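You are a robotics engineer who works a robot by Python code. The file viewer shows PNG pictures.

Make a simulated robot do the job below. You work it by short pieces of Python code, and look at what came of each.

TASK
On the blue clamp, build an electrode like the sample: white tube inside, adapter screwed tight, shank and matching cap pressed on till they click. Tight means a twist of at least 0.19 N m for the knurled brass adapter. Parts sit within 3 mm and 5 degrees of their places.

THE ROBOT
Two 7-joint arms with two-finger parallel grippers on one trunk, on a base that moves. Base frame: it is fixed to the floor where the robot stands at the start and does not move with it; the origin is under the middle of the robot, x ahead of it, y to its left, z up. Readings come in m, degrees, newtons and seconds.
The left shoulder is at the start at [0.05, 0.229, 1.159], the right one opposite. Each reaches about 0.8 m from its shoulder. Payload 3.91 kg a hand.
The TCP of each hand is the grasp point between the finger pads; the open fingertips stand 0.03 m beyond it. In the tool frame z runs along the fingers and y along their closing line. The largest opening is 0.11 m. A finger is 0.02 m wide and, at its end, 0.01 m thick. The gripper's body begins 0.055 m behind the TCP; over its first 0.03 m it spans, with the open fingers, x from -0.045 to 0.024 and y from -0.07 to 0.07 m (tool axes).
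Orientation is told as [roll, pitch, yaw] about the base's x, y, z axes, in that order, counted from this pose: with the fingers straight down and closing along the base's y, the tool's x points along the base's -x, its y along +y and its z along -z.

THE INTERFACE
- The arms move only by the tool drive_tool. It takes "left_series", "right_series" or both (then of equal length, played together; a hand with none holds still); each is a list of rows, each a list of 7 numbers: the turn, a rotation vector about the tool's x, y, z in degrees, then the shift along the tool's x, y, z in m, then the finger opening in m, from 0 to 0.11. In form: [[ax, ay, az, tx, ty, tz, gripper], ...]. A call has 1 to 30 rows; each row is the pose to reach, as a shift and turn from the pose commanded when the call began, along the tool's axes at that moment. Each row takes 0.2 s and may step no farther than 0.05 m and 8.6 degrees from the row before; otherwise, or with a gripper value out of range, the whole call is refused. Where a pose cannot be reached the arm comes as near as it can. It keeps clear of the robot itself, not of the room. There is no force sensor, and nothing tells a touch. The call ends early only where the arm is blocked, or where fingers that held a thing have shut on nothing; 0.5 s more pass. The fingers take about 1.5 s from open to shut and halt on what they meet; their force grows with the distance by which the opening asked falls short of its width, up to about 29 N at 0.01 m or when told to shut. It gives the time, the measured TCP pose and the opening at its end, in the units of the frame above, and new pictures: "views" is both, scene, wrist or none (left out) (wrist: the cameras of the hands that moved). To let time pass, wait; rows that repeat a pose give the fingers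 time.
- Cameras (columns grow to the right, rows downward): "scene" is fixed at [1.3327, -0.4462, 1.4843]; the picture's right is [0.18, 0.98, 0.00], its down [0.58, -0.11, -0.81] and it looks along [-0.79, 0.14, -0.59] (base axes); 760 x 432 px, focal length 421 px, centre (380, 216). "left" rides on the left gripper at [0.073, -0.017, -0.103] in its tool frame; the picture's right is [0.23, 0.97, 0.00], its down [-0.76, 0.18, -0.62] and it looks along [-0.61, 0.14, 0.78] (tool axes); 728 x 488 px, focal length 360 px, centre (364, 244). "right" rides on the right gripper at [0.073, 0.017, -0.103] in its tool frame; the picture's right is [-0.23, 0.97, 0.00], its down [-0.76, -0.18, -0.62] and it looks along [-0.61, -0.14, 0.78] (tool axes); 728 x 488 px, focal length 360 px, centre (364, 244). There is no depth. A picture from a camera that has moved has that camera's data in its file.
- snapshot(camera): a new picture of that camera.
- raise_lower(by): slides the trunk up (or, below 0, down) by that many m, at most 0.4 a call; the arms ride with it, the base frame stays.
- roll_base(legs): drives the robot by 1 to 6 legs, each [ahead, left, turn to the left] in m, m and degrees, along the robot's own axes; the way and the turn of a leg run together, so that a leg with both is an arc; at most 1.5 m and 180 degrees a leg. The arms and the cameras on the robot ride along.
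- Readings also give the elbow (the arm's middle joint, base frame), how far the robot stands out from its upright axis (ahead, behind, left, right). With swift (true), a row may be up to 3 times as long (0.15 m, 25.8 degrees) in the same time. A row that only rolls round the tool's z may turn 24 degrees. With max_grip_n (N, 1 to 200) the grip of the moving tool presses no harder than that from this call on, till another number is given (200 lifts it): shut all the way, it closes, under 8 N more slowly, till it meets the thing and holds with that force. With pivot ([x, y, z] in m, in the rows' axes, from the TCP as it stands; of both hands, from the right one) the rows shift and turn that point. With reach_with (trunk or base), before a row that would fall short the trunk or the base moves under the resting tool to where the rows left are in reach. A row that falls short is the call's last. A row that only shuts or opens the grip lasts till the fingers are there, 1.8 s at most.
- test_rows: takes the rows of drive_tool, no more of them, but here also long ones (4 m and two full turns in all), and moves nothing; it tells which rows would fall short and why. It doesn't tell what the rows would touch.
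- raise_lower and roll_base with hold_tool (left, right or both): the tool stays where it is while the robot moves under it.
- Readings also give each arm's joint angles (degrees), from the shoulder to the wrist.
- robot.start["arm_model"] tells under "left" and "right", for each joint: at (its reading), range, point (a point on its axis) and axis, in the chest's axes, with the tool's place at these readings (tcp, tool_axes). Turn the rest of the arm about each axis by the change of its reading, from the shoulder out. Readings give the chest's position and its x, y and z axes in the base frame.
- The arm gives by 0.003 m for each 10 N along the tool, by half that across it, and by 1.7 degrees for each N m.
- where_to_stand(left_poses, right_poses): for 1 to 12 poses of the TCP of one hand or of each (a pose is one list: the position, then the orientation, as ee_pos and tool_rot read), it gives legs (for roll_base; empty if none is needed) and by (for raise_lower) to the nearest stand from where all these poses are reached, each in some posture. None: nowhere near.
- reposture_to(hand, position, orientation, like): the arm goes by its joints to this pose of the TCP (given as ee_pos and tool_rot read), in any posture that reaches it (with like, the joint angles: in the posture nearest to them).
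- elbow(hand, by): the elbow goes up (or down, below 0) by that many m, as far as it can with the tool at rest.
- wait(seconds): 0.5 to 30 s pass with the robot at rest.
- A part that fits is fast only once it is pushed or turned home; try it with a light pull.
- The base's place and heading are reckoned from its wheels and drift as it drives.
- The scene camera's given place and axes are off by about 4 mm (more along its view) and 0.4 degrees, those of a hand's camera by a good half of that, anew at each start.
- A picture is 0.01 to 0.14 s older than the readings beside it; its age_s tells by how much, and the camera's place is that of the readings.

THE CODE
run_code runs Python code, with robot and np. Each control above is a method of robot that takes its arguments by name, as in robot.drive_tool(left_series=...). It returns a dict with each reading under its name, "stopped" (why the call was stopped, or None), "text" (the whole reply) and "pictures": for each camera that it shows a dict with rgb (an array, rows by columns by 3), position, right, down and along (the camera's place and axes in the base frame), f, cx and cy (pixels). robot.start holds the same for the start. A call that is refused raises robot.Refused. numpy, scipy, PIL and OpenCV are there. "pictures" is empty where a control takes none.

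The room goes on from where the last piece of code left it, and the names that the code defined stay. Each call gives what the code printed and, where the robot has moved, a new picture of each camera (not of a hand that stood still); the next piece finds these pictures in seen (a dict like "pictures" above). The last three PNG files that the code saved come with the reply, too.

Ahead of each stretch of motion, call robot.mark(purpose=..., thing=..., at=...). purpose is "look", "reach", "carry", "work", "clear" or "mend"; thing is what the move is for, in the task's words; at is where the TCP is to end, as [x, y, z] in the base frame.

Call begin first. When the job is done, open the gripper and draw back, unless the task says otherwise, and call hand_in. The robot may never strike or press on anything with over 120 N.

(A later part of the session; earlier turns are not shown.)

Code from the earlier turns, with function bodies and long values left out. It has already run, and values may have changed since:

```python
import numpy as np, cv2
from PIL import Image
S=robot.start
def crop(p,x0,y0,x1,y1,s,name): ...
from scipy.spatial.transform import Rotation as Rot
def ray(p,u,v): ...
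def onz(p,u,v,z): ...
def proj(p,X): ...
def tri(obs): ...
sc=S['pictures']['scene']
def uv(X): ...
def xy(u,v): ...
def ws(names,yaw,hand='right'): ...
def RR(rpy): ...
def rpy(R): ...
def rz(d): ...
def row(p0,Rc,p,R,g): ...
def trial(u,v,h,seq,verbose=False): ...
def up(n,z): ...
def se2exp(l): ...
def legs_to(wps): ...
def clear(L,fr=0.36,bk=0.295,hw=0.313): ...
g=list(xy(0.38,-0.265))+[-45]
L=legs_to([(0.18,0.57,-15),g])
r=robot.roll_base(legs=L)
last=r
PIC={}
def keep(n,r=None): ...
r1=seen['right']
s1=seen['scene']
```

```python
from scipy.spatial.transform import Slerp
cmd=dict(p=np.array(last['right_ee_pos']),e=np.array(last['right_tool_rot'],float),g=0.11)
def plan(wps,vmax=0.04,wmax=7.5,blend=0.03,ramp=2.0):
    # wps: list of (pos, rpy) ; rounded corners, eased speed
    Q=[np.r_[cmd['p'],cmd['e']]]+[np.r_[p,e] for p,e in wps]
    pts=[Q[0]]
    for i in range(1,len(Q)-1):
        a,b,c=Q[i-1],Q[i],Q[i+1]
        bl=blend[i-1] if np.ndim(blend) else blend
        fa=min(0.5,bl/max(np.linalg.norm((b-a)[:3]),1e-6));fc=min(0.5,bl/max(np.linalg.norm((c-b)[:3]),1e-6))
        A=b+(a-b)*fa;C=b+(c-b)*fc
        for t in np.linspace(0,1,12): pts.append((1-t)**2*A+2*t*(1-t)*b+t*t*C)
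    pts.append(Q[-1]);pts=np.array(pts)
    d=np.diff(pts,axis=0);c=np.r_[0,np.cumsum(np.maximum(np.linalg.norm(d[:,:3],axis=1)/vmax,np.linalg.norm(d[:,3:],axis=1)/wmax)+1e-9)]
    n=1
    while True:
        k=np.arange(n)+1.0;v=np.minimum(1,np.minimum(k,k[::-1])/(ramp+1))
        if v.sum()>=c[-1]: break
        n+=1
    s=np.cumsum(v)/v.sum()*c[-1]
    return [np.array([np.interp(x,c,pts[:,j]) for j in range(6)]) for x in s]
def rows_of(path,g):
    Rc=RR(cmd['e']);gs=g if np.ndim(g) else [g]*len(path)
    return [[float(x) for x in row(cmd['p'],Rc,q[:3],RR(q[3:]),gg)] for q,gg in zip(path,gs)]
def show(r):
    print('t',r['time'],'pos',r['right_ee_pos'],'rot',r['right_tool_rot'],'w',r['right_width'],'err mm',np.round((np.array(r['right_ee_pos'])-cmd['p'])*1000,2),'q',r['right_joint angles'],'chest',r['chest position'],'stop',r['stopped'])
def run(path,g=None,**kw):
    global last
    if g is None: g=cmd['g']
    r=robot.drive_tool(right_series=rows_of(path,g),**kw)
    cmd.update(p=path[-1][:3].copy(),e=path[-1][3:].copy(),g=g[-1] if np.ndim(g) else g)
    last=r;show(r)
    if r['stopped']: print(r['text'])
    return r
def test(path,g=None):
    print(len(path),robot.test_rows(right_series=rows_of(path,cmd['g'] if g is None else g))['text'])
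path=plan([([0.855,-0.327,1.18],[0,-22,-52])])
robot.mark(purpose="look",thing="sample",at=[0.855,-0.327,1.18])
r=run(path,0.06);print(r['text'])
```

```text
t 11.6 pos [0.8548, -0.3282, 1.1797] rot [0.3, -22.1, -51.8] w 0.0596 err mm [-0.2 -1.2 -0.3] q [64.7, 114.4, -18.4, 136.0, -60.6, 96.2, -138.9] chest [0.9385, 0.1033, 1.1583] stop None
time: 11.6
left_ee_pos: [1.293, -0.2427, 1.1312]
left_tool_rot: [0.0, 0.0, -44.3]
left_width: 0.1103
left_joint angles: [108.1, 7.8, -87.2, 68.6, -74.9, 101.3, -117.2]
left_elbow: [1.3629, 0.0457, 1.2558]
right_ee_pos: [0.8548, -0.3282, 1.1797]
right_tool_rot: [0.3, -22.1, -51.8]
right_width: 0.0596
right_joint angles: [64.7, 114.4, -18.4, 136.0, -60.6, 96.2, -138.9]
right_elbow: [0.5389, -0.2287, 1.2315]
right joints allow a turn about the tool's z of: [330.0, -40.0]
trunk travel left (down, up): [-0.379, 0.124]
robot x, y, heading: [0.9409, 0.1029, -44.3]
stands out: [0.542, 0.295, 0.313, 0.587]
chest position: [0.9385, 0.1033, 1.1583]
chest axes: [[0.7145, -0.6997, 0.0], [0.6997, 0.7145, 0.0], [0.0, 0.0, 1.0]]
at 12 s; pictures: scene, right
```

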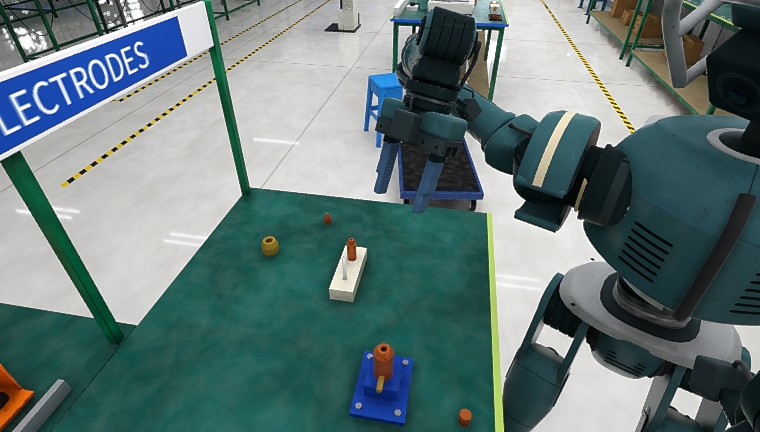

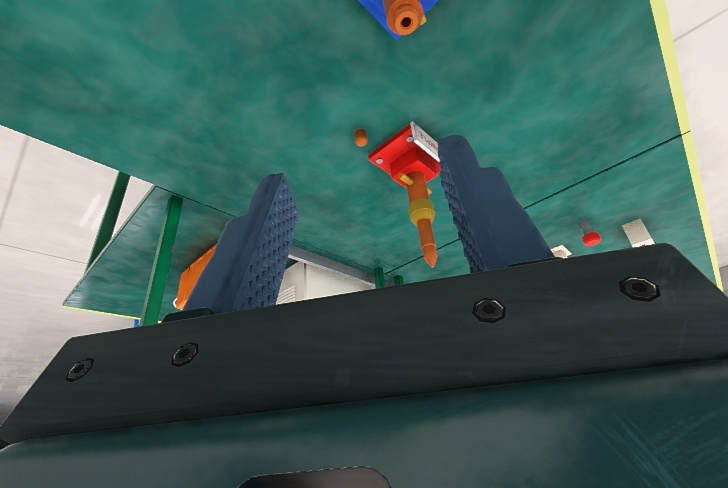

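```python
keep(2);r2=seen['right']
def avg(cam,n=6):
    ps=[robot.snapshot(camera=cam)['pictures'][cam] for _ in range(n)]
    p=dict(ps[-1]);p['rgb']=np.mean([q['rgb'].astype(float) for q in ps],0);return p
r2=avg('right');PIC[2]['pics']['right']=r2
print({k:v for k,v in r2.items() if k!='rgb'})
crop(r2,345,115,465,275,8,'a.png')
crop(r2,370,0,440,50,12,'b.png')
crop(r2,400,190,450,275,14,'c.png')
```

```text
{'position': array([ 0.8016, -0.2325,  1.2469]), 'right': array([0.8945, 0.4383, 0.0881]), 'down': array([ 0.1509, -0.4816,  0.8633]), 'along': array([ 0.4208, -0.7589, -0.4969]), 'f': 360.3, 'cx': 364.0, 'cy': 244.0, 'age_s': 0.021}
at 12 s; pictures: a.png, b.png, c.png
```

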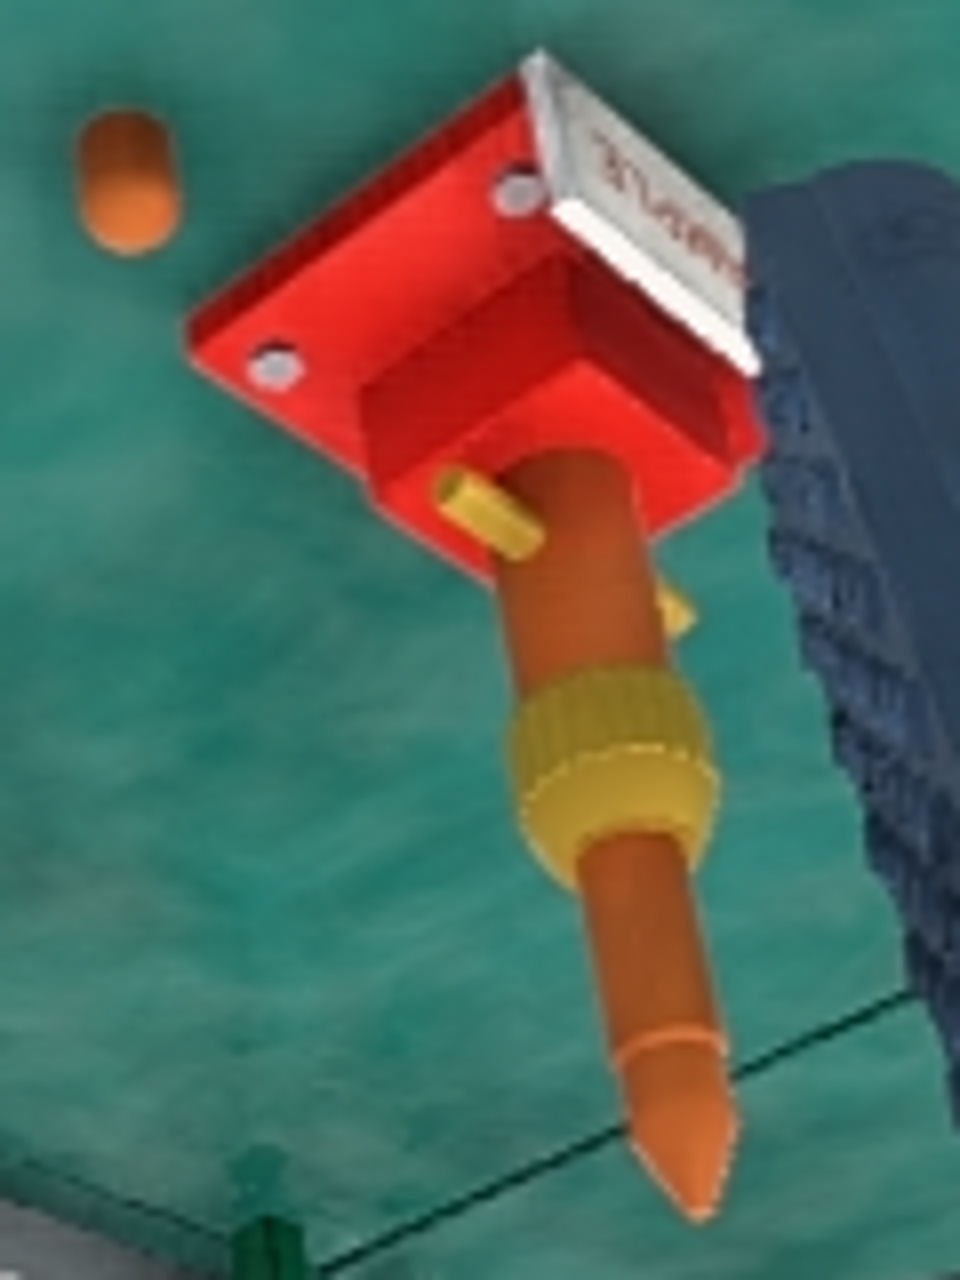

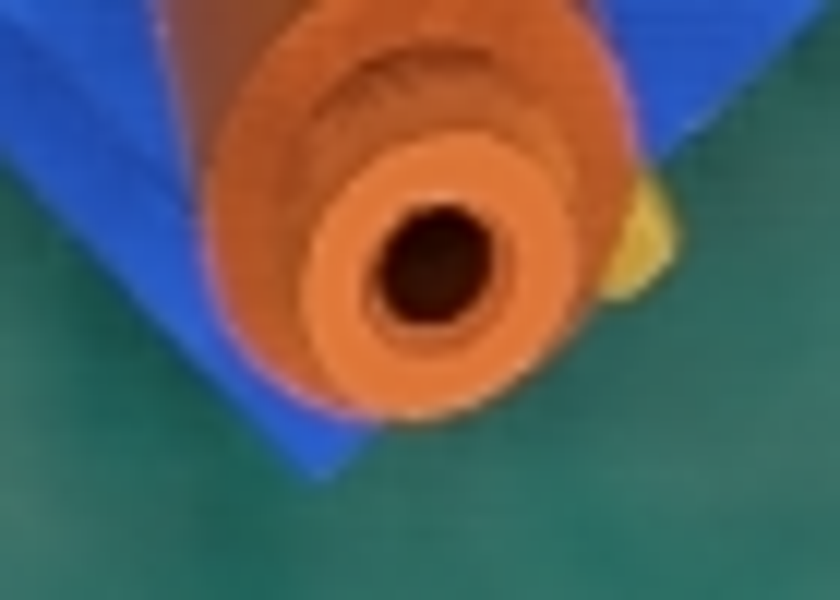

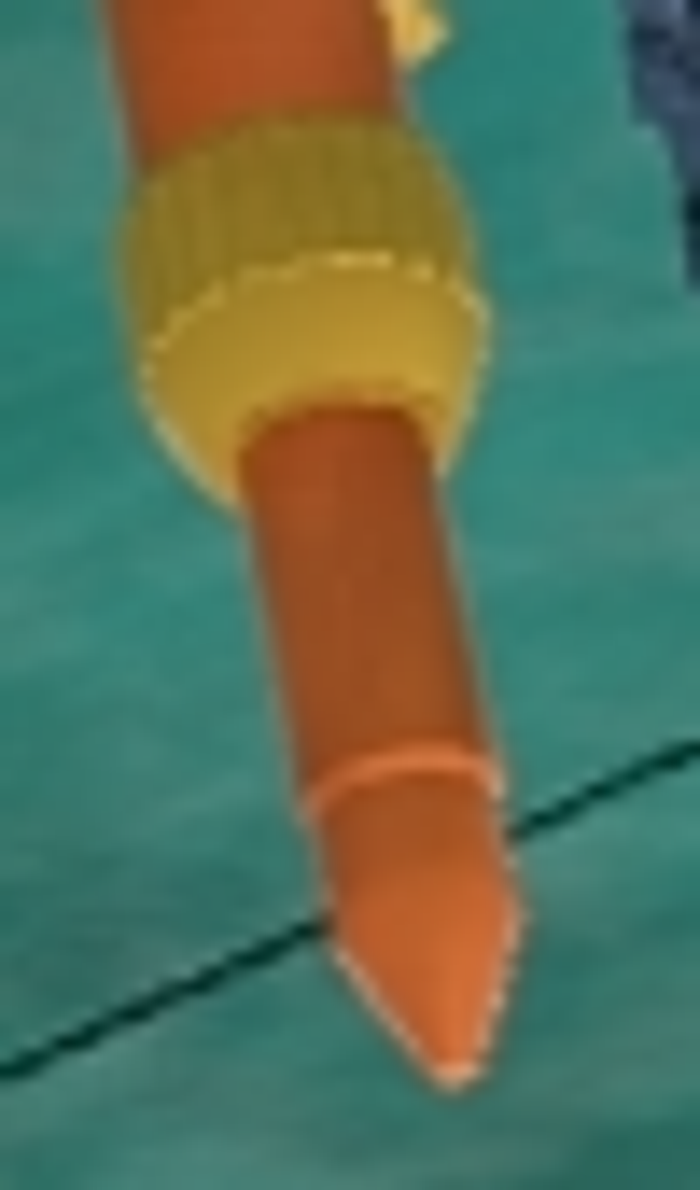

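```python
print('bolt',tri([(r1,300+386/8,200+461/8),(r2,345+275/8,115+368/8)]))
print('bolt',tri([(r1,300+620/8,200+320/8),(r2,345+518/8,115+193/8)]))
print('hole',tri([(r1,300+419/6,20+631/6),(r2,370+438/12,277/12)]))
b1=onz(r1,300+386/8,200+461/8,0.833);b3=onz(r1,300+868/8,200+580/8,0.833);print(b1,b3,(b1+b3)/2, onz(r2,345+275/8,115+368/8,0.833))
B=[onz(r1,300+u/6,20+v/6,0.833) for u,v in [(400,176),(157,385),(659,555),(427,726)]];print(np.mean(B,0),B)
ax=(b1+b3)/2
def onaxis(p,u,v,c,rad=0):
    o,d=ray(p,u,v);h=np.linalg.norm(d[:2]);t=((np.array(c[:2])-o[:2])@d[:2]/h-rad)/h;return o+d*t
for n,(u,v,rad) in dict(tip=(455,1078,0),capbase=(412,768,0.0095),shanktop=(410,745,0.01),shankbase=(335,404,0.01),knurltop=(318,262,0.019),knurlbot=(290,112,0.019)).items():
    print(n,onaxis(r2,400+u/14,190+v/14,ax,rad))
d=(np.array([ax[0],ax[1],0.93])-r2['position'])@r2['along'];print('adapter dia',355/14*d/360,'shank',195/14*(d-0.02)/360)
th=onz(r1,977/6,66/6,0.848);print('tube hole',th,'top',onaxis(r1,805/6,107/6,th))
print('scene tube top',onaxis(sc,230+683/6,190+402/6,[0.6889,-0.4052]),'shank top',onaxis(sc,230+728/6,190+295/6,[0.6302,-0.3824]),'shoulder',onaxis(sc,230+729/6,190+325/6,[0.6302,-0.3824]))
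```

```text
bolt (array([ 1.0516, -0.6053,  0.8383]), [array([ 0.6, -0.4]), array([-0.6,  0.4])])
bolt (array([ 1.0723, -0.5448,  0.8395]), [array([ 0.6, -0.3]), array([-0.6,  0.4])])
hole (array([ 0.9351, -0.3601,  0.9338]), [array([ 0.5, -0.4]), array([-0.6,  0.6])])
[ 1.0533 -0.6106  0.833 ] [ 1.1647 -0.5821  0.833 ] [ 1.109  -0.5964  0.833 ] [ 1.0553 -0.6089  0.833 ]
[ 0.9363 -0.3626  0.833 ] [array([ 0.9027, -0.3161,  0.833 ]), array([ 0.8807, -0.3769,  0.833 ]), array([ 0.9917, -0.3484,  0.833 ]), array([ 0.9699, -0.409 ,  0.833 ])]
tip [ 1.1101 -0.5954  1.0285]
capbase [ 1.1055 -0.5868  0.9975]
shanktop [ 1.1054 -0.5863  0.9951]
shankbase [ 1.105  -0.5866  0.9525]
knurltop [ 1.1001 -0.5789  0.9401]
knurlbot [ 1.1004 -0.5787  0.9201]
adapter dia 0.03965197109576204 shank 0.021006850655552724
tube hole [ 0.6921 -0.4024  0.848 ] top [ 0.6917 -0.402   0.9103]
scene tube top [ 0.689  -0.4042  0.9085] shank top [ 0.6303 -0.3817  0.9045] shoulder [ 0.6302 -0.3819  0.8904]
at 12 s; pictures: none, as the robot has not moved
```

```python
path=plan([([0.692,-0.402,1.03],[0,0,-100]),([0.692,-0.402,0.975],[0,0,-100])],blend=0.06)
test(path)
robot.mark(purpose="reach",thing="white tube",at=[0.692,-0.402,0.915])
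r=run(path,0.03);print(r['right_elbow'])
```

```text
11 every row is in reach
t 14.3 pos [0.6911, -0.4033, 0.9754] rot [0.0, 0.0, -99.9] w 0.0297 err mm [-0.9 -1.3  0.4] q [62.8, 128.7, -77.0, 121.6, -79.9, 74.0, -131.0] chest [0.9385, 0.1034, 1.1583] stop None
[0.5255, -0.1632, 1.2441]
at 14 s; pictures: scene, right
```

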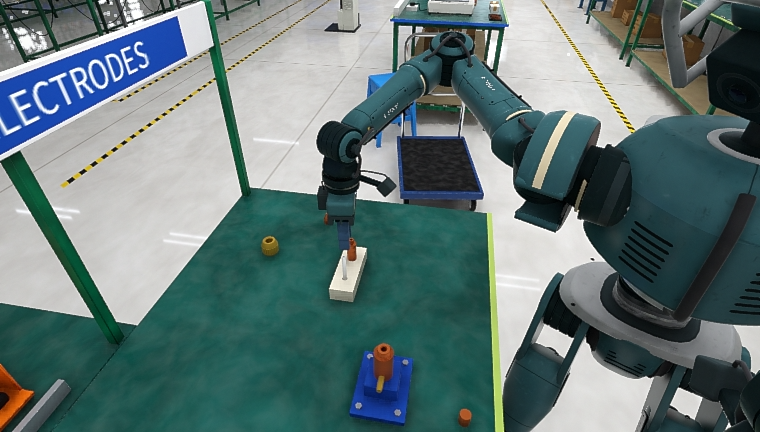

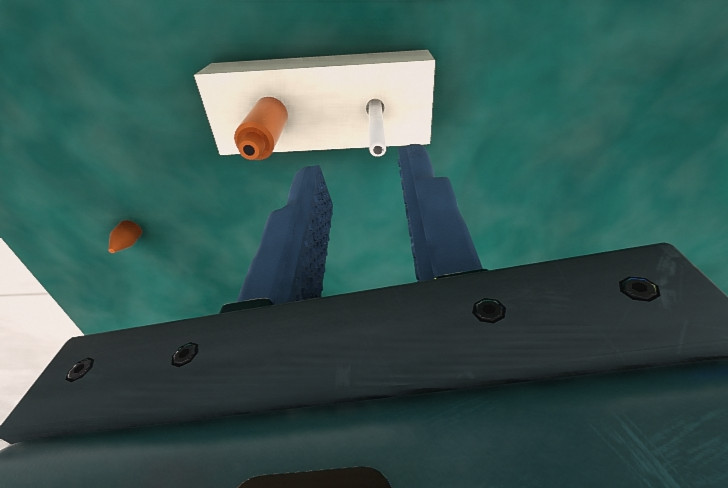

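```python
def keep(n,cams=('right','scene'),k=5):
    PIC[n]=dict(pics={c:avg(c,k) for c in cams},r={k_:v for k_,v in last.items() if k_!='pictures'},cmd={k_:np.copy(v) for k_,v in cmd.items()})
    return [PIC[n]['pics'][c] for c in cams]
r3,s3=keep(3)
print({k:v for k,v in r3.items() if k!='rgb'})
crop(r3,340,40,460,200,8,'a.png')
crop(r3,185,55,345,215,8,'b.png')
crop(s3,310,200,380,310,10,'c.png')
```

```text
{'position': array([ 0.7201, -0.3332,  1.0778]), 'right': array([ 0.9201, -0.3917,  0.0007]), 'down': array([-0.307 , -0.7202,  0.6221]), 'along': array([-0.2431, -0.5727, -0.7829]), 'f': 360.3, 'cx': 364.0, 'cy': 244.0, 'age_s': 0.028}
at 14 s; pictures: a.png, b.png, c.png
```

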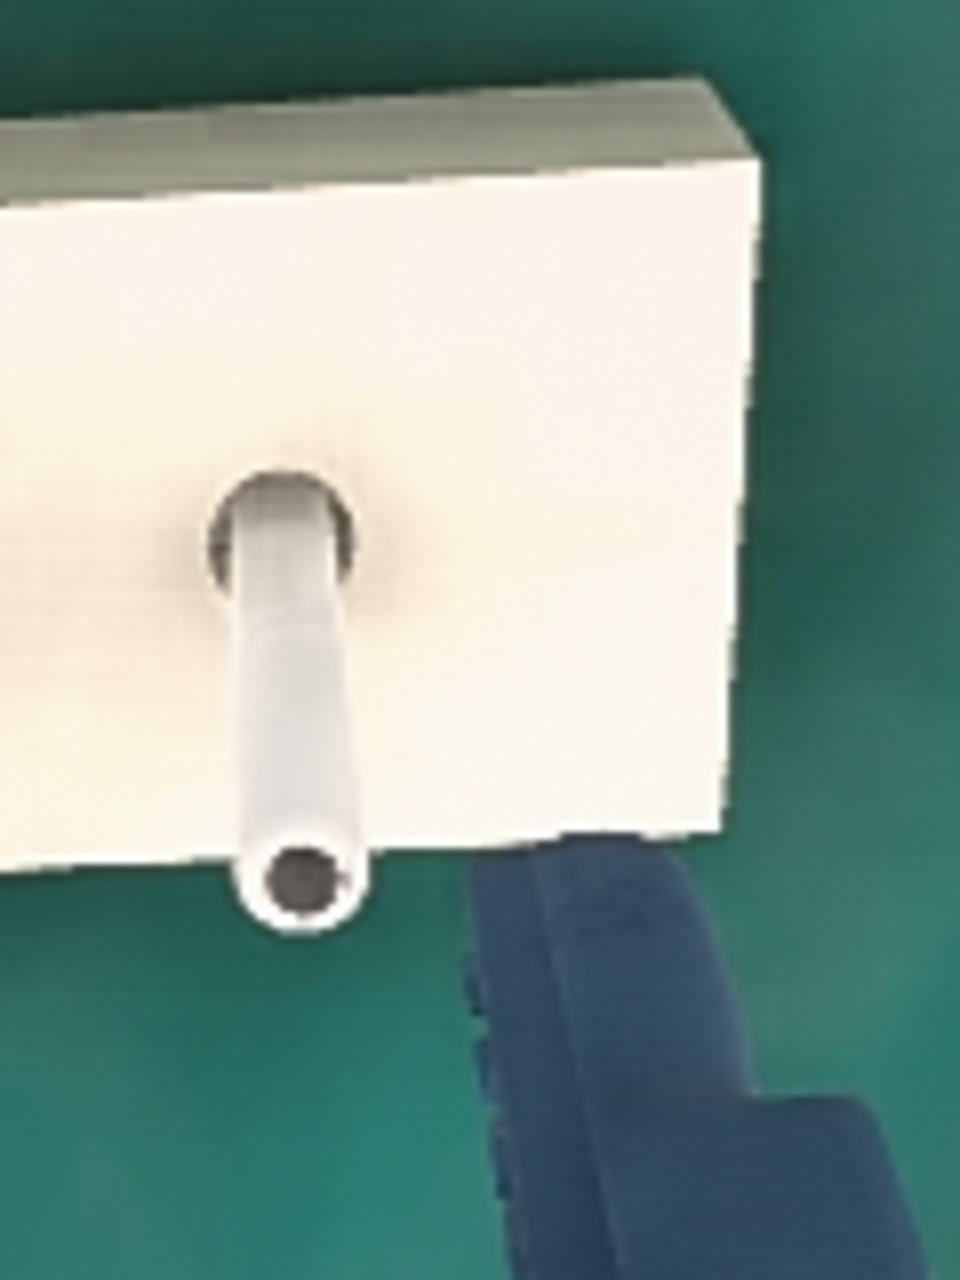

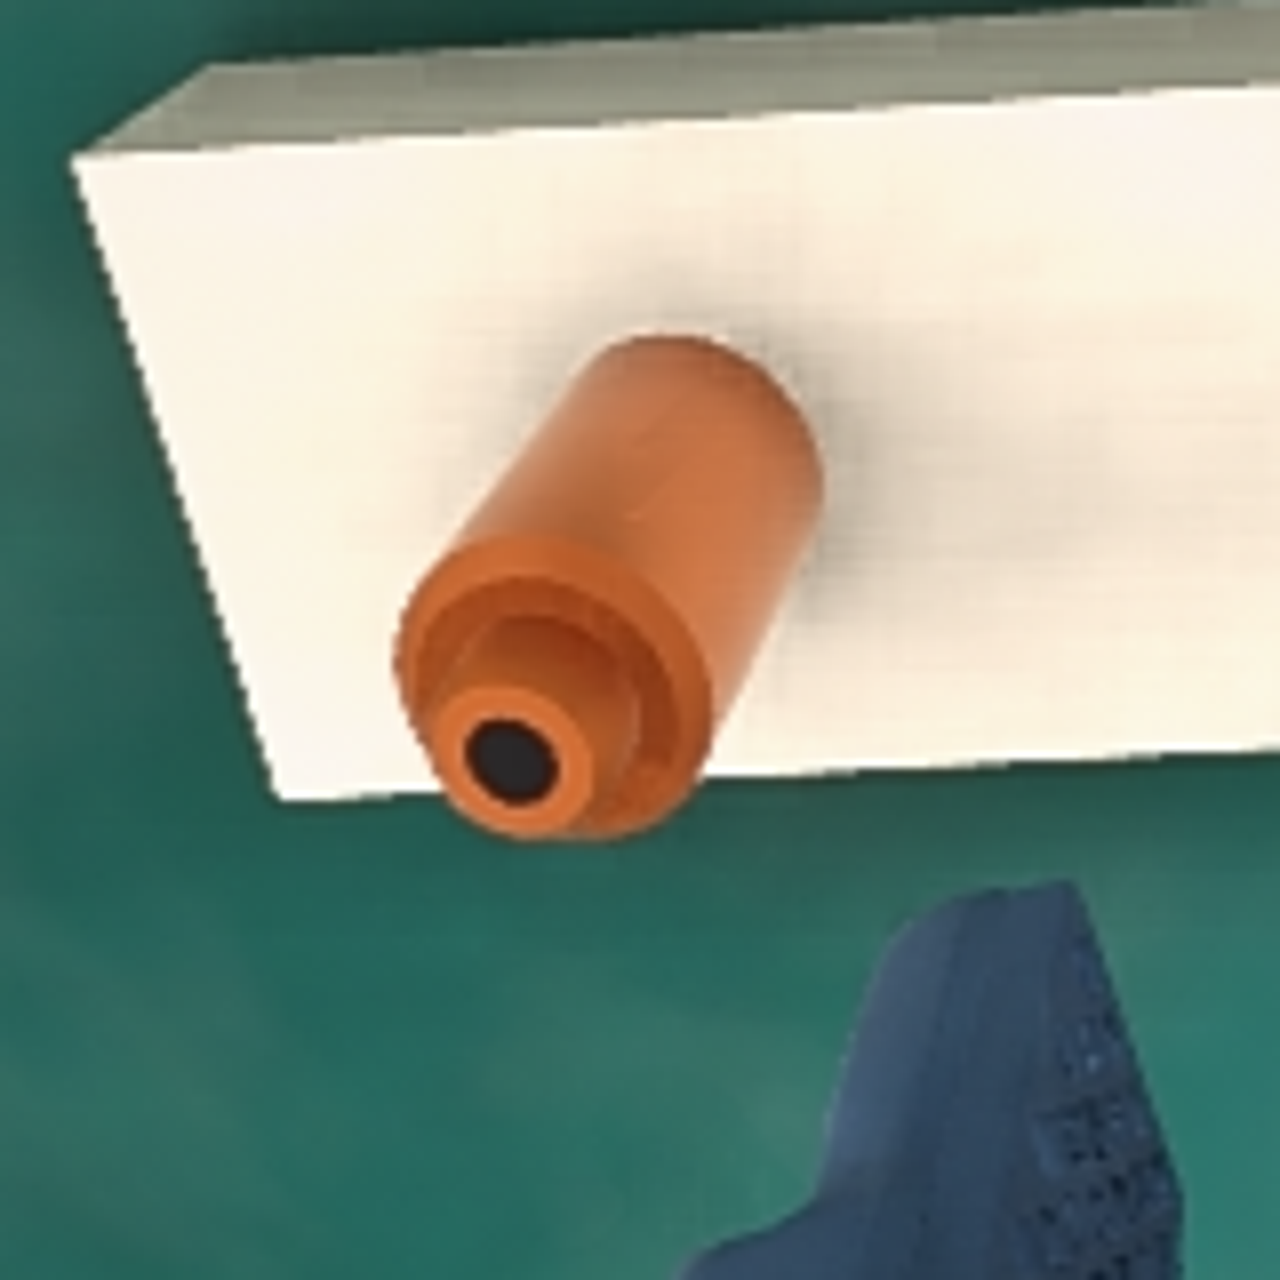

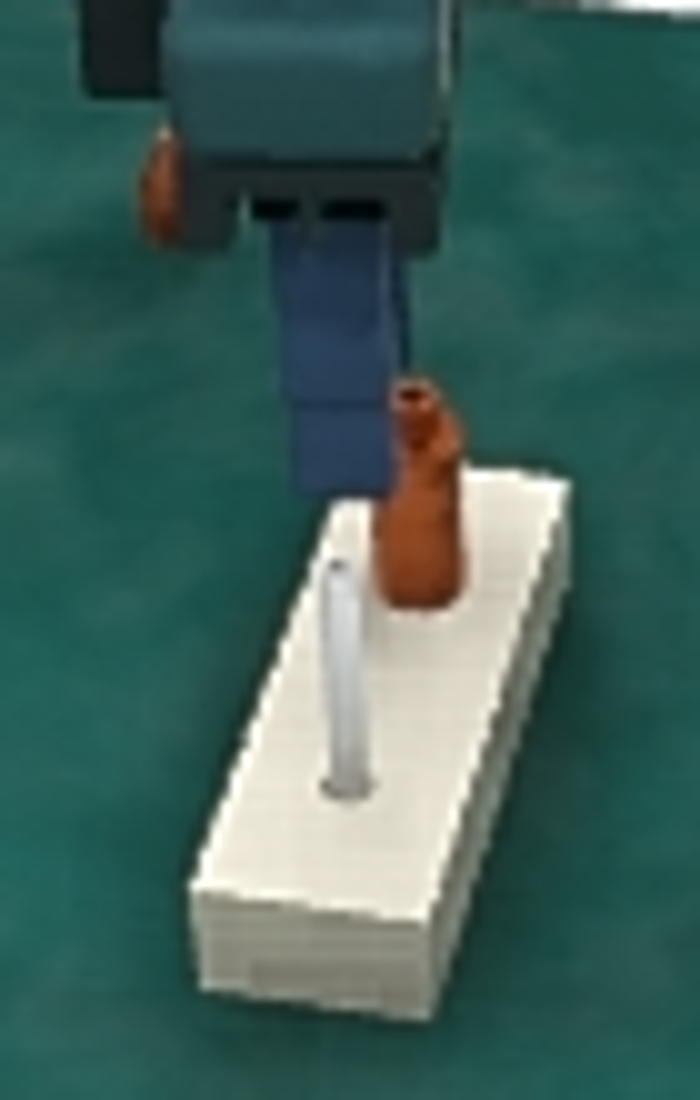

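```python
from PIL import ImageDraw
def tiles(items,s,half,name,cols=3):
    W=2*half*s;n=len(items);im=Image.new('RGB',(W*min(cols,n),W*((n+cols-1)//cols)))
    for i,(p,u,v) in enumerate(items):
        a=np.clip(p['rgb'],0,255).astype(np.uint8)
        t=Image.fromarray(a).crop((u-half,v-half,u+half,v+half)).resize((W,W),Image.BICUBIC)
        t=np.asarray(t).astype(float);t=np.clip(t*min(2.5,240/t.max()),0,255).astype(np.uint8)
        im.paste(Image.fromarray(t),(W*(i%cols),W*(i//cols)))
    im.save(name)
tiles([(r1,230,200),(r2,285,190),(r3,320,180),(r1,515,140),(r2,445,155),(r3,405,160)],8,25,'a.png')
tiles([(r3,125,236),(r1,150,20),(r1,195,35)],8,25,'b.png')
for n,w in ((1,0.11),(2,0.0596),(3,0.0297)):
    rr=PIC[n]['r'];R=RR(rr['right_tool_rot']);p=np.array(rr['right_ee_pos'])
    print(n,[np.round(proj(PIC[n]['pics']['right'],p+R@[x,sy*w/2,0.03]),1) for sy in(-1,1) for x in (0.01,-0.01)], R.T@(PIC[n]['pics']['right']['position']-p))
```

```text
1 [array([233.4, 196.8]), array([253. , 233.7]), array([500.7, 140. ]), array([500.6, 185.4])] [ 0.0746  0.0169 -0.1016]
2 [array([288.3, 184. ]), array([304.1, 222.4]), array([431.6, 153.7]), array([436.8, 196.6])] [ 0.0749  0.0179 -0.1028]
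3 [array([324.6, 175.4]), array([337.9, 215.2]), array([396.5, 160. ]), array([404.5, 202.1])] [ 0.074   0.0165 -0.1024]
at 14 s; pictures: a.png, b.png
```

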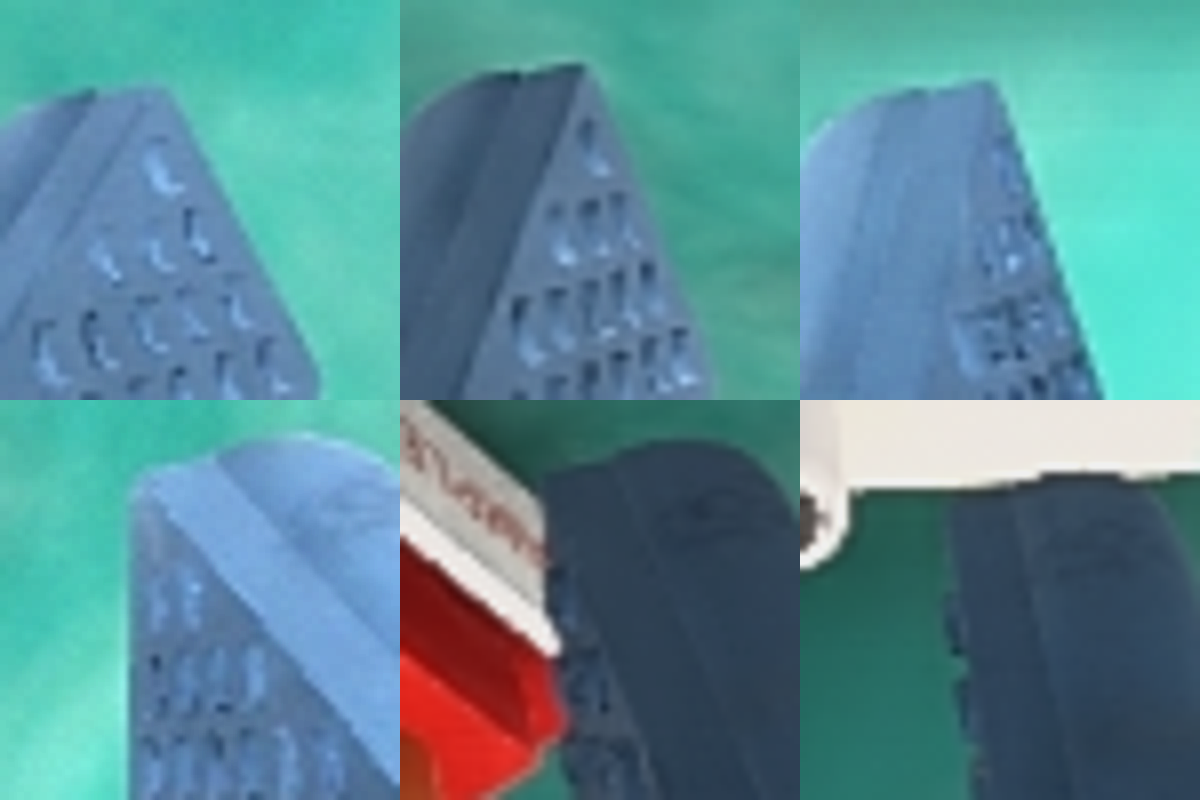

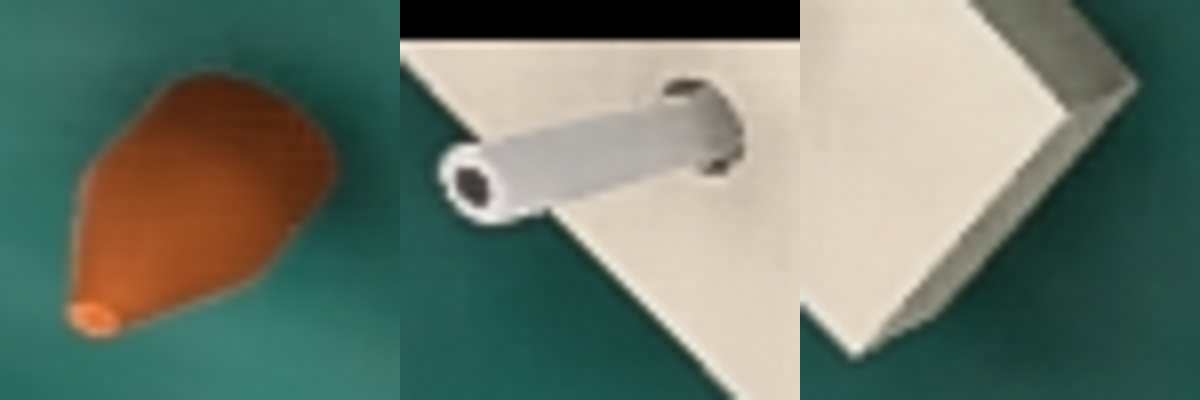

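```python
from scipy.optimize import least_squares
AM=S['arm_model']['right']
def fk(q):
    R=np.eye(3);t=np.zeros(3)
    for qi,a0,pt,ax_ in zip(q,AM['at'],AM['point'],AM['axis']):
        ax_=np.array(ax_)/np.linalg.norm(ax_);Ri=Rot.from_rotvec(ax_*np.radians(qi-a0)).as_matrix();pt=np.array(pt)
        t=t+R@(pt-Ri@pt);R=R@Ri
    return R@np.array(AM['tcp'])+t,R@np.array(AM['tool_axes']).T
CH=np.array([0.9385,0.1034,1.1583]);RCH=rz(np.degrees(np.arctan2(-0.6997,0.7145)))
def fkw(rr):
    p,R=fk(rr['right_joint angles']);A=np.array(rr['chest axes']).T
    return np.array(rr['chest position'])+A@p,A@R
def camR(p): return np.stack([p['right'],p['down'],p['along']],1)
for n in (1,2,3):
    rr=PIC[n]['r'];p,R=fkw(rr);c=PIC[n]['pics']['right']
    print(n,'fk-meas',(p-rr['right_ee_pos'])*1000,rpy(R),rr['right_tool_rot'],'cam in fk',R.T@(c['position']-p),Rot.from_matrix(R.T@camR(c)).as_rotvec(degrees=True))
tiles([(r1,240,220),(r2,295,212),(r3,330,205),(r1,510,175),(r2,445,185),(r3,405,190)],8,25,'a.png')
```

```text
1 fk-meas [ 0.4528 -1.7741 -0.7494] [  0.0169   0.0075 -44.5033] [0.0, 0.0, -44.4] cam in fk [ 0.0763  0.0177 -0.1023] [-27.3622 -34.5197  98.6411]
2 fk-meas [-0.6095 -0.8105  0.1293] [  0.1306 -22.1321 -51.7531] [0.3, -22.1, -51.8] cam in fk [ 0.0751  0.0187 -0.1029] [-27.3865 -34.467   98.7775]
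3 fk-meas [ 0.3201 -0.6666 -0.6499] [   0.1035    0.0878 -100.023 ] [0.0, 0.0, -99.9] cam in fk [ 0.0748  0.0161 -0.1029] [-27.4133 -34.5544  98.6366]
at 14 s; pictures: a.png
```

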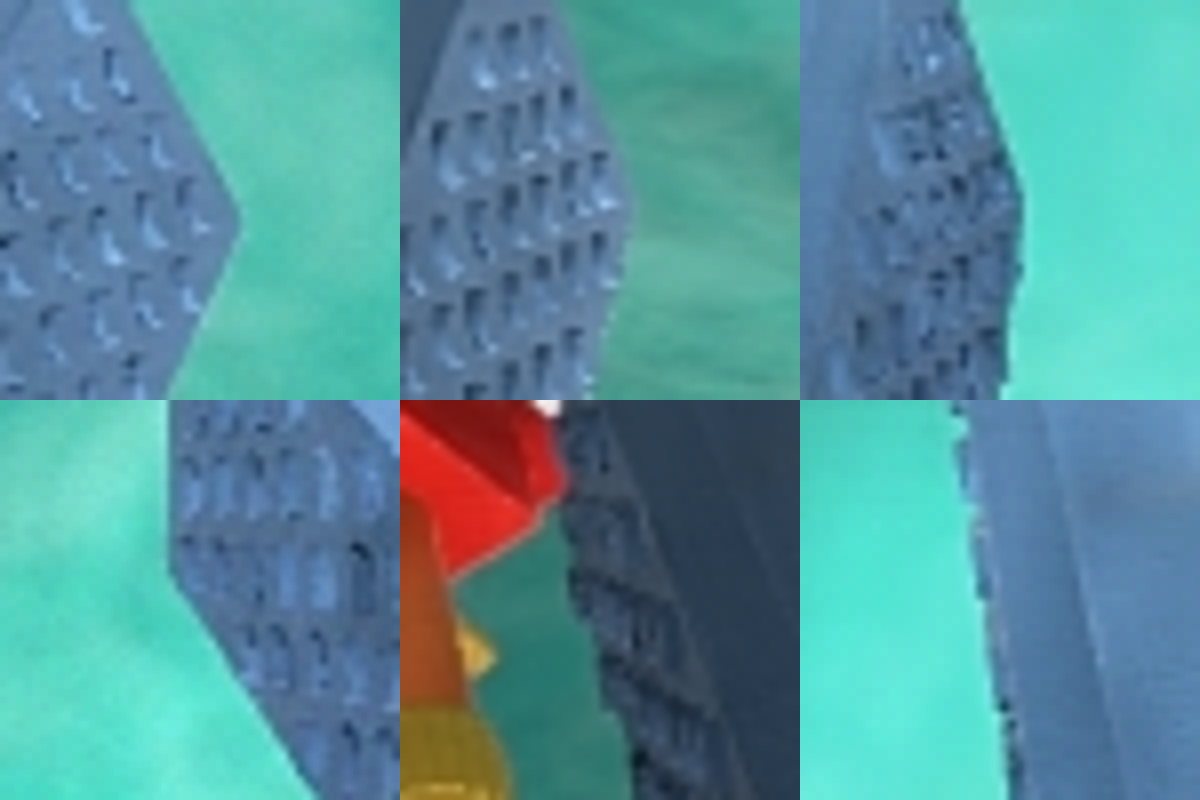

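```python
OBS=[] # (view, name, u, v, sigma)
def ob(view,name,u,v,s=0.35): OBS.append((view,name,u,v,s))
ob(3,'A',340+762/8,40+157/8);ob(1,'A',170+270/8,10+116/8);ob('s','A',353.0,292.1)
ob(3,'B',340+721/8,40+831/8);ob(1,'B',170+55/8,10+360/8);ob('s','B',329.0,288.6)
ob(3,'C',185+69/8,55+158/8);ob('s','C',367.2,248.1)
ob(3,'D',185+278/8,55+802/8);ob('s','D',230+693/6,190+333/6,0.6)
ob(3,'Ab',340+703/8,40+76/8);ob(1,'Ab',170+340/8,10+83/8);ob('s','Ab',353.4,302.2)
ob(3,'tube',340+302/8,40+880/8,0.25);ob(1,'tube',125+71/8,-5+185/8,0.25);ob('s','tube',343.8,256.6)
ob(3,'thole',340+282/8,40+545/8);ob(1,'thole',125+302/8,-5+126/8);ob('s','thole',344.8,278.3)
ob(3,'shank',185+512/8,55+762/8,0.25);ob('s','shank',351.3,239.5)
ob(3,'cap',100+94/8,211+319/8);ob('s','cap',230+583/6,190+139/6,0.5)
for i,((u,v),(us,vs)) in enumerate(zip([(400,176),(157,385),(659,555),(427,726)],[(451,252),(240,217),(405,554),(171,512)])):
    ob(1,'b%d'%i,300+u/6,20+v/6);ob('s','b%d'%i,330+us/6,320+vs/6)
ob(1,'hole',300+419/6,20+631/6);ob(2,'hole',370+438/12,277/12);ob('s','hole',330+324/6,320+173/6)
ob(1,'sb1',300+386/8,200+461/8);ob(2,'sb1',345+275/8,115+368/8);ob(1,'sb2',300+620/8,200+320/8);ob(2,'sb2',345+518/8,115+193/8)
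ob(1,'flat',300+1083/6,20+176/6);ob('s','flat',330+813/6,320+567/6)
FING=[(0.11,-1,1,225.4,185.8),(0.11,1,1,506.3,124),(0.0596,-1,1,283.1,172.9),(0.0596,1,1,437.9,139.1),(0.0297,-1,1,319.4,165),(0.0297,1,1,398.3,147.1),(0.11,-1,-1,245.4,222.1),(0.11,1,-1,506,171.5),(0.0596,-1,-1,299.4,212),(0.0297,-1,-1,333.1,204.4)]
RM0=np.array([[-0.2266,0.974,0],[-0.7609,-0.177,-0.6243],[-0.608,-0.1415,0.7812]]).T;RM0=Rot.from_matrix(RM0).as_matrix()
TM0=np.array([0.0745,0.0175,-0.1022])
SAMEZ=[['A','B','C','D','thole'],['b0','b1','b2','b3','sb1','sb2']];SAMEXY=[('A','Ab')]
def rv(x): return Rot.from_rotvec(np.radians(x)).as_matrix()
def mkcam(p,R,f=360.3,cx=364.,cy=244.): return dict(position=p,right=R[:,0],down=R[:,1],along=R[:,2],f=f,cx=cx,cy=cy)
def pose0(n):
    rr=PIC[n]['r'];c=PIC[n]['pics']['right']
    R=Rot.from_matrix([RR(rr['right_tool_rot']),Rot.from_matrix(camR(c)).as_matrix()@RM0.T]).mean([1,2]).as_matrix()
    return (np.array(rr['right_ee_pos'])+c['position']-R@TM0)/2,R
def BA(verbose=True):
    global CAM,POSE,PT,TM,RM,FP
    views=sorted({o[0] for o in OBS if o[0]!='s'});names=sorted({o[1] for o in OBS})
    P0={n:pose0(n) for n in views}
    X0=[]
    for n in names:
        oo=[(sc if o[0]=='s' else PIC[o[0]]['pics']['right'],o[2],o[3]) for o in OBS if o[1]==n]
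        X0.append(tri(oo)[0] if len(oo)>1 else onz(*oo[0],0.85))
    def unpack(x):
        tm=TM0+x[0:3]/1000;rm=rv(x[3:6])@RM0
        cams={'s':mkcam(sc['position']+x[6:9]/1000,rv(x[9:12])@Rot.from_matrix(camR(sc)).as_matrix(),420.9,380.,216.)};poses={}
        for i,n in enumerate(views):
            d=x[15+6*i:21+6*i];p=P0[n][0]+d[:3]/1000;R=rv(d[3:])@P0[n][1];poses[n]=(p,R);cams[n]=mkcam(p+R@tm,R@rm)
        X=dict(zip(names,np.array(X0)+x[15+6*len(views):].reshape(-1,3)/1000))
        return tm,rm,cams,poses,X
    def res(x):
        tm,rm,cams,poses,X=unpack(x)
        r=[x[0:3]/2.5,x[3:6]/0.25,x[6:9]/[15,15,5],x[9:12]/[0.4,0.4,1.0],x[12:15]/[3,2,2]]
        r.append((x[15:15+6*len(views)].reshape(-1,6)/[0.4,0.4,0.4,0.05,0.05,0.05]).ravel())
        for v,n,u,w,s in OBS: r.append((proj(cams[v],X[n])-[u,w])/s)
        c=mkcam(tm,rm)
        for w,sy,sx,u,v in FING: r.append((proj(c,np.array([sx*(0.01+x[12]/1000),sy*(w/2+x[13]/1000),0.03+x[14]/1000]))-[u,v])/0.7)
        for gz in SAMEZ:
            z=np.array([X[n][2] for n in gz]);r.append((z-z.mean())/0.00015)
        for a_,b_ in SAMEXY: r.append((X[a_]-X[b_])[:2]/0.00015)
        r.append((np.mean([X['b%d'%i] for i in range(4)],0)-X['hole'])[:2]/0.00015)
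        return np.concatenate(r)
    sol=least_squares(res,np.zeros(15+6*len(views)+3*len(names)))
    TM,RM,CAM,POSE,PT=unpack(sol.x);FP=sol.x[12:15]
    sd=np.sqrt(np.diag(np.linalg.inv(sol.jac.T@sol.jac)))
    print('chi2',round(2*sol.cost,1),'dof',len(sol.fun)-len(sol.x));print('TM',TM,sd[:3],'rot',sol.x[3:6],'scene',sol.x[6:12],'finger',FP)
    for i,n in enumerate(views): print(' view',n,np.round(sol.x[15+6*i:21+6*i],2),POSE[n][0])
    for i,n in enumerate(names):
        if verbose is True or n in verbose: print(' ',n,PT[n],np.round(sd[15+6*len(views)+3*i:][:3],2))
    for v,n,u,w,s in OBS:
        e=proj(CAM[v],PT[n])-[u,w]
        if np.abs(e).max()>2*s: print('  big',v,n,e)
BA()
```

```text
chi2 28.0 dof 64
TM [ 0.0686  0.0164 -0.1018] [0.4933 0.3464 1.2841] rot [ 0.1714 -0.0238 -0.072 ] scene [ 6.9068  2.3546  4.4041  0.416  -0.131   0.9831] finger [-0.3327  1.0889 -0.964 ]
 view 1 [ 0.15 -0.17  0.09 -0.01 -0.    0.02] [ 0.8952 -0.3093  1.2147]
 view 2 [-0.29 -0.06 -0.07 -0.01  0.02 -0.01] [ 0.8544 -0.3279  1.1798]
 view 3 [ 0.14  0.23 -0.05  0.   -0.01 -0.  ] [ 0.6907 -0.4031  0.9754]
  A [ 0.7377 -0.3968  0.85  ] [0.48 0.83 2.03]
  Ab [ 0.7376 -0.3969  0.8201] [0.49 0.84 2.15]
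  B [ 0.7206 -0.4444  0.85  ] [0.51 1.14 2.03]
  C [ 0.6048 -0.3492  0.85  ] [1.08 0.62 2.04]
  D [ 0.5875 -0.3969  0.85  ] [1.23 0.87 2.04]
  b0 [ 0.9059 -0.3221  0.8362] [0.91 0.87 2.57]
  b1 [ 0.8842 -0.3824  0.8362] [0.82 1.08 2.57]
  b2 [ 0.9944 -0.3539  0.8362] [1.38 1.1  2.58]
  b3 [ 0.9729 -0.4141  0.8362] [1.25 1.34 2.57]
  cap [ 0.4532 -0.4316  0.8496] [4.49 1.74 4.01]
  flat [ 1.018  -0.249   0.8422] [1.57 0.89 2.96]
  hole [ 0.9394 -0.3681  0.9298] [1.02 1.04 2.18]
  sb1 [ 1.0563 -0.6146  0.8362] [1.96 2.71 2.57]
  sb2 [ 1.0777 -0.5543  0.8362] [2.05 2.32 2.57]
  shank [ 0.634  -0.3867  0.9037] [1.29 0.91 2.57]
  thole [ 0.6959 -0.4087  0.85  ] [0.53 0.92 2.04]
  tube [ 0.6958 -0.4085  0.9124] [0.51 1.   2.09]
at 14 s; pictures: none, as the robot has not moved
```

```python
def overlay(p,cam,polys,box,s,name,gain=1.0):
    x0,y0,x1,y1=box
    im=Image.fromarray(np.clip(p['rgb']*gain,0,255).astype(np.uint8)).crop(box).resize(((x1-x0)*s,(y1-y0)*s),Image.BICUBIC);d=ImageDraw.Draw(im)
    cols=['yellow','cyan','magenta','lime','white','red']
    for i,pl in enumerate(polys):
        q=(proj(cam,np.array(pl))-[x0,y0])*s;d.line([tuple(a) for a in q],fill=cols[i%6],width=1)
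    im.save(name)
def pads(p,R,w): return [[p+R@[x,sy*w/2,z] for x,z in [(0.01,-0.03),(0.01,0.03),(-0.01,0.03),(-0.01,-0.03)]] for sy in (-1,1)]
def circ(c,r,z=None,R=np.eye(3)):
    t=np.linspace(0,2*np.pi,49);c=np.array([c[0],c[1],c[2] if z is None else z])
    return c+r*np.stack([np.cos(t),np.sin(t),0*t],1)@R.T
overlay(s1,CAM['s'],pads(*POSE[1],0.11),(365,120,495,225),8,'a.png',1.3)
overlay(PIC[2]['pics']['scene'],CAM['s'],pads(*POSE[2],0.0596),(360,125,460,225),8,'b.png',1.3)
overlay(s3,CAM['s'],pads(*POSE[3],0.0297),(320,210,370,270),14,'c.png',1.3)
```

```text
at 14 s; pictures: a.png, b.png, c.png
```

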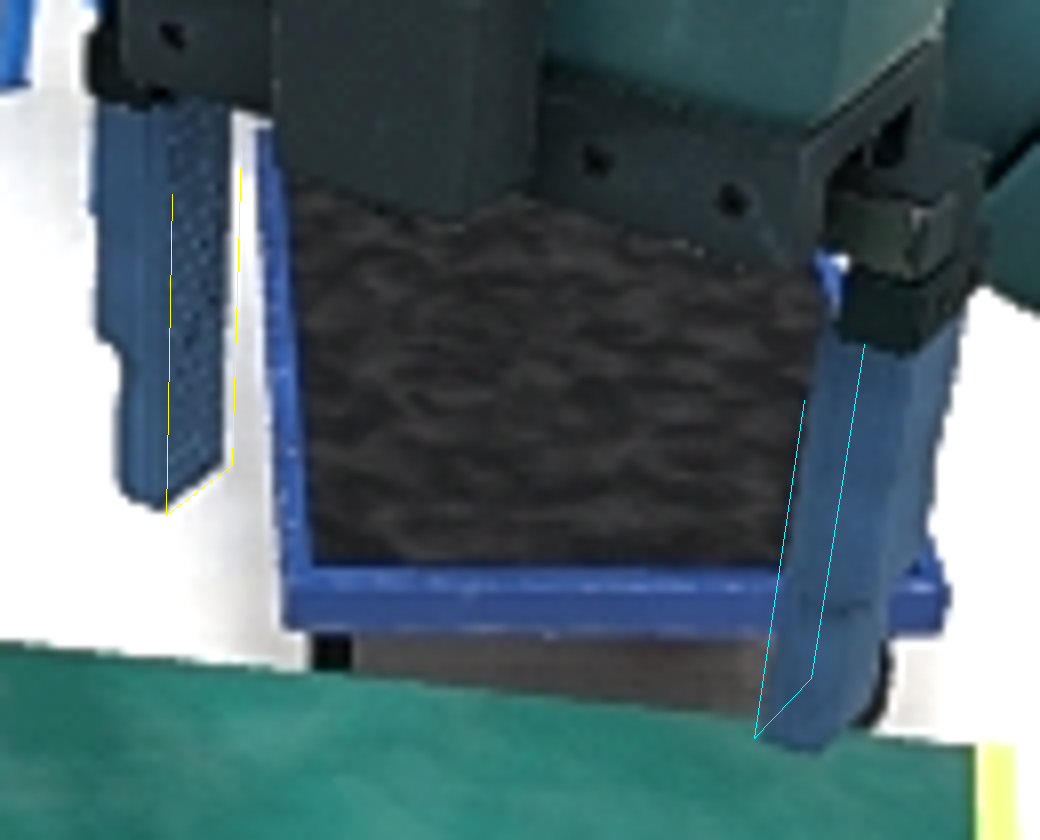

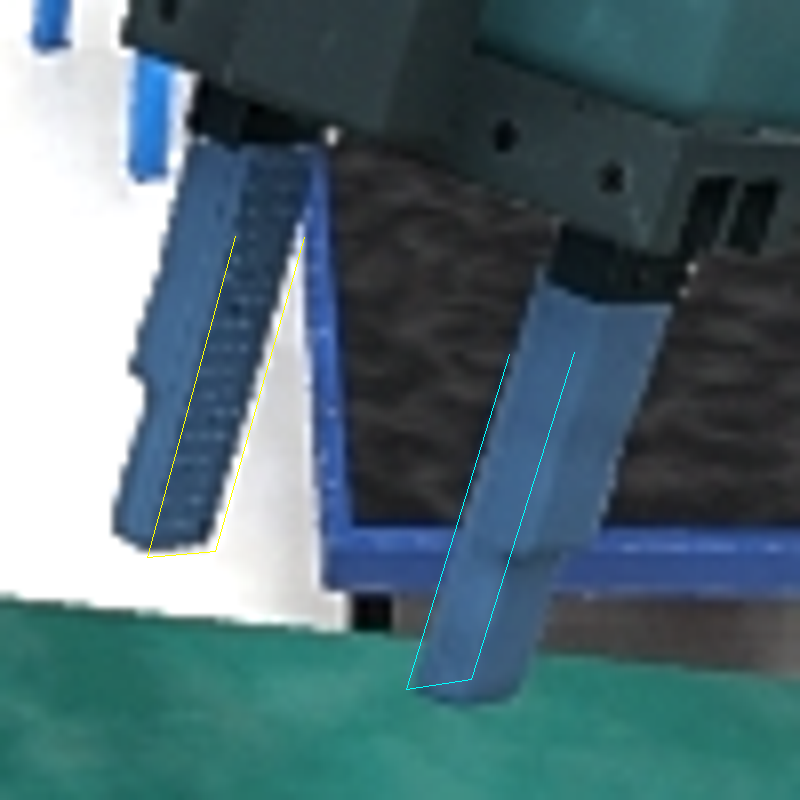

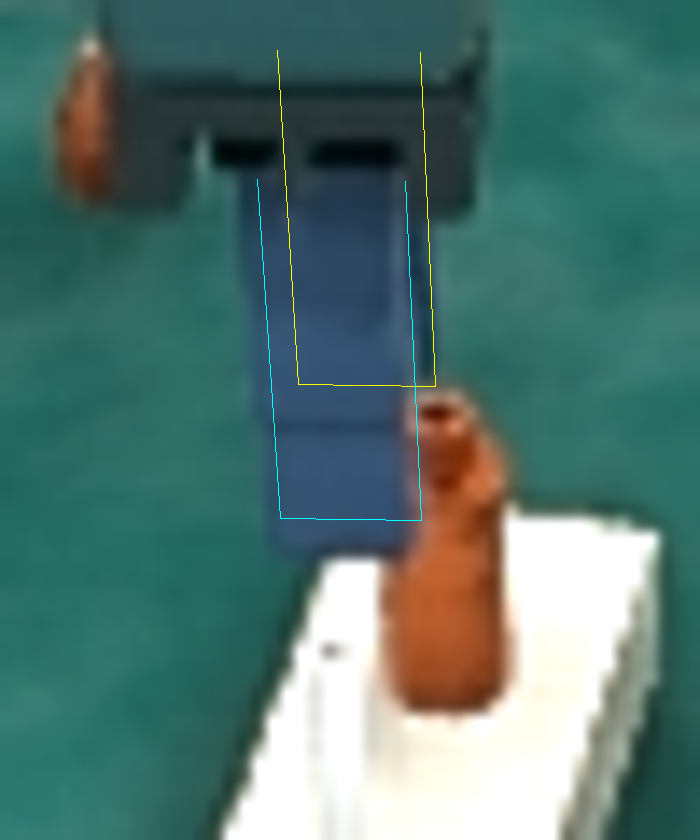

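```python
E=[0,0,-100]
robot.mark(purpose="reach",thing="white tube",at=[0.696,-0.4086,0.923])
run(plan([([0.697,-0.4075,0.95],E),([0.697,-0.4075,0.9228],E)],vmax=0.02),0.02)
r4,s4=keep(4,k=2)
run([np.r_[cmd['p'],cmd['e']]],0.0,max_grip_n=20)
r5,s5=keep(5,k=3)
tiles([(r4,365,200),(r5,365,200)],6,55,'a.png')
crop(r5,320,100,440,240,8,'b.png')
crop(s5,310,220,380,310,10,'c.png')
```

```text
t 15.7 pos [0.6972, -0.4086, 0.9221] rot [0.0, 0.0, -99.9] w 0.0198 err mm [ 0.2 -1.1 -0.7] q [62.2, 123.7, -85.5, 120.4, -86.0, 66.1, -128.1] chest [0.9385, 0.1032, 1.1587] stop None
t 16.7 pos [0.6984, -0.4084, 0.9252] rot [0.0, -0.1, -99.9] w 0.0068 err mm [ 1.4 -0.9  2.4] q [62.1, 123.8, -85.3, 120.4, -85.9, 66.2, -128.1] chest [0.9385, 0.1033, 1.1587] stop None
at 17 s; pictures: scene, right, a.png, b.png, c.png
```

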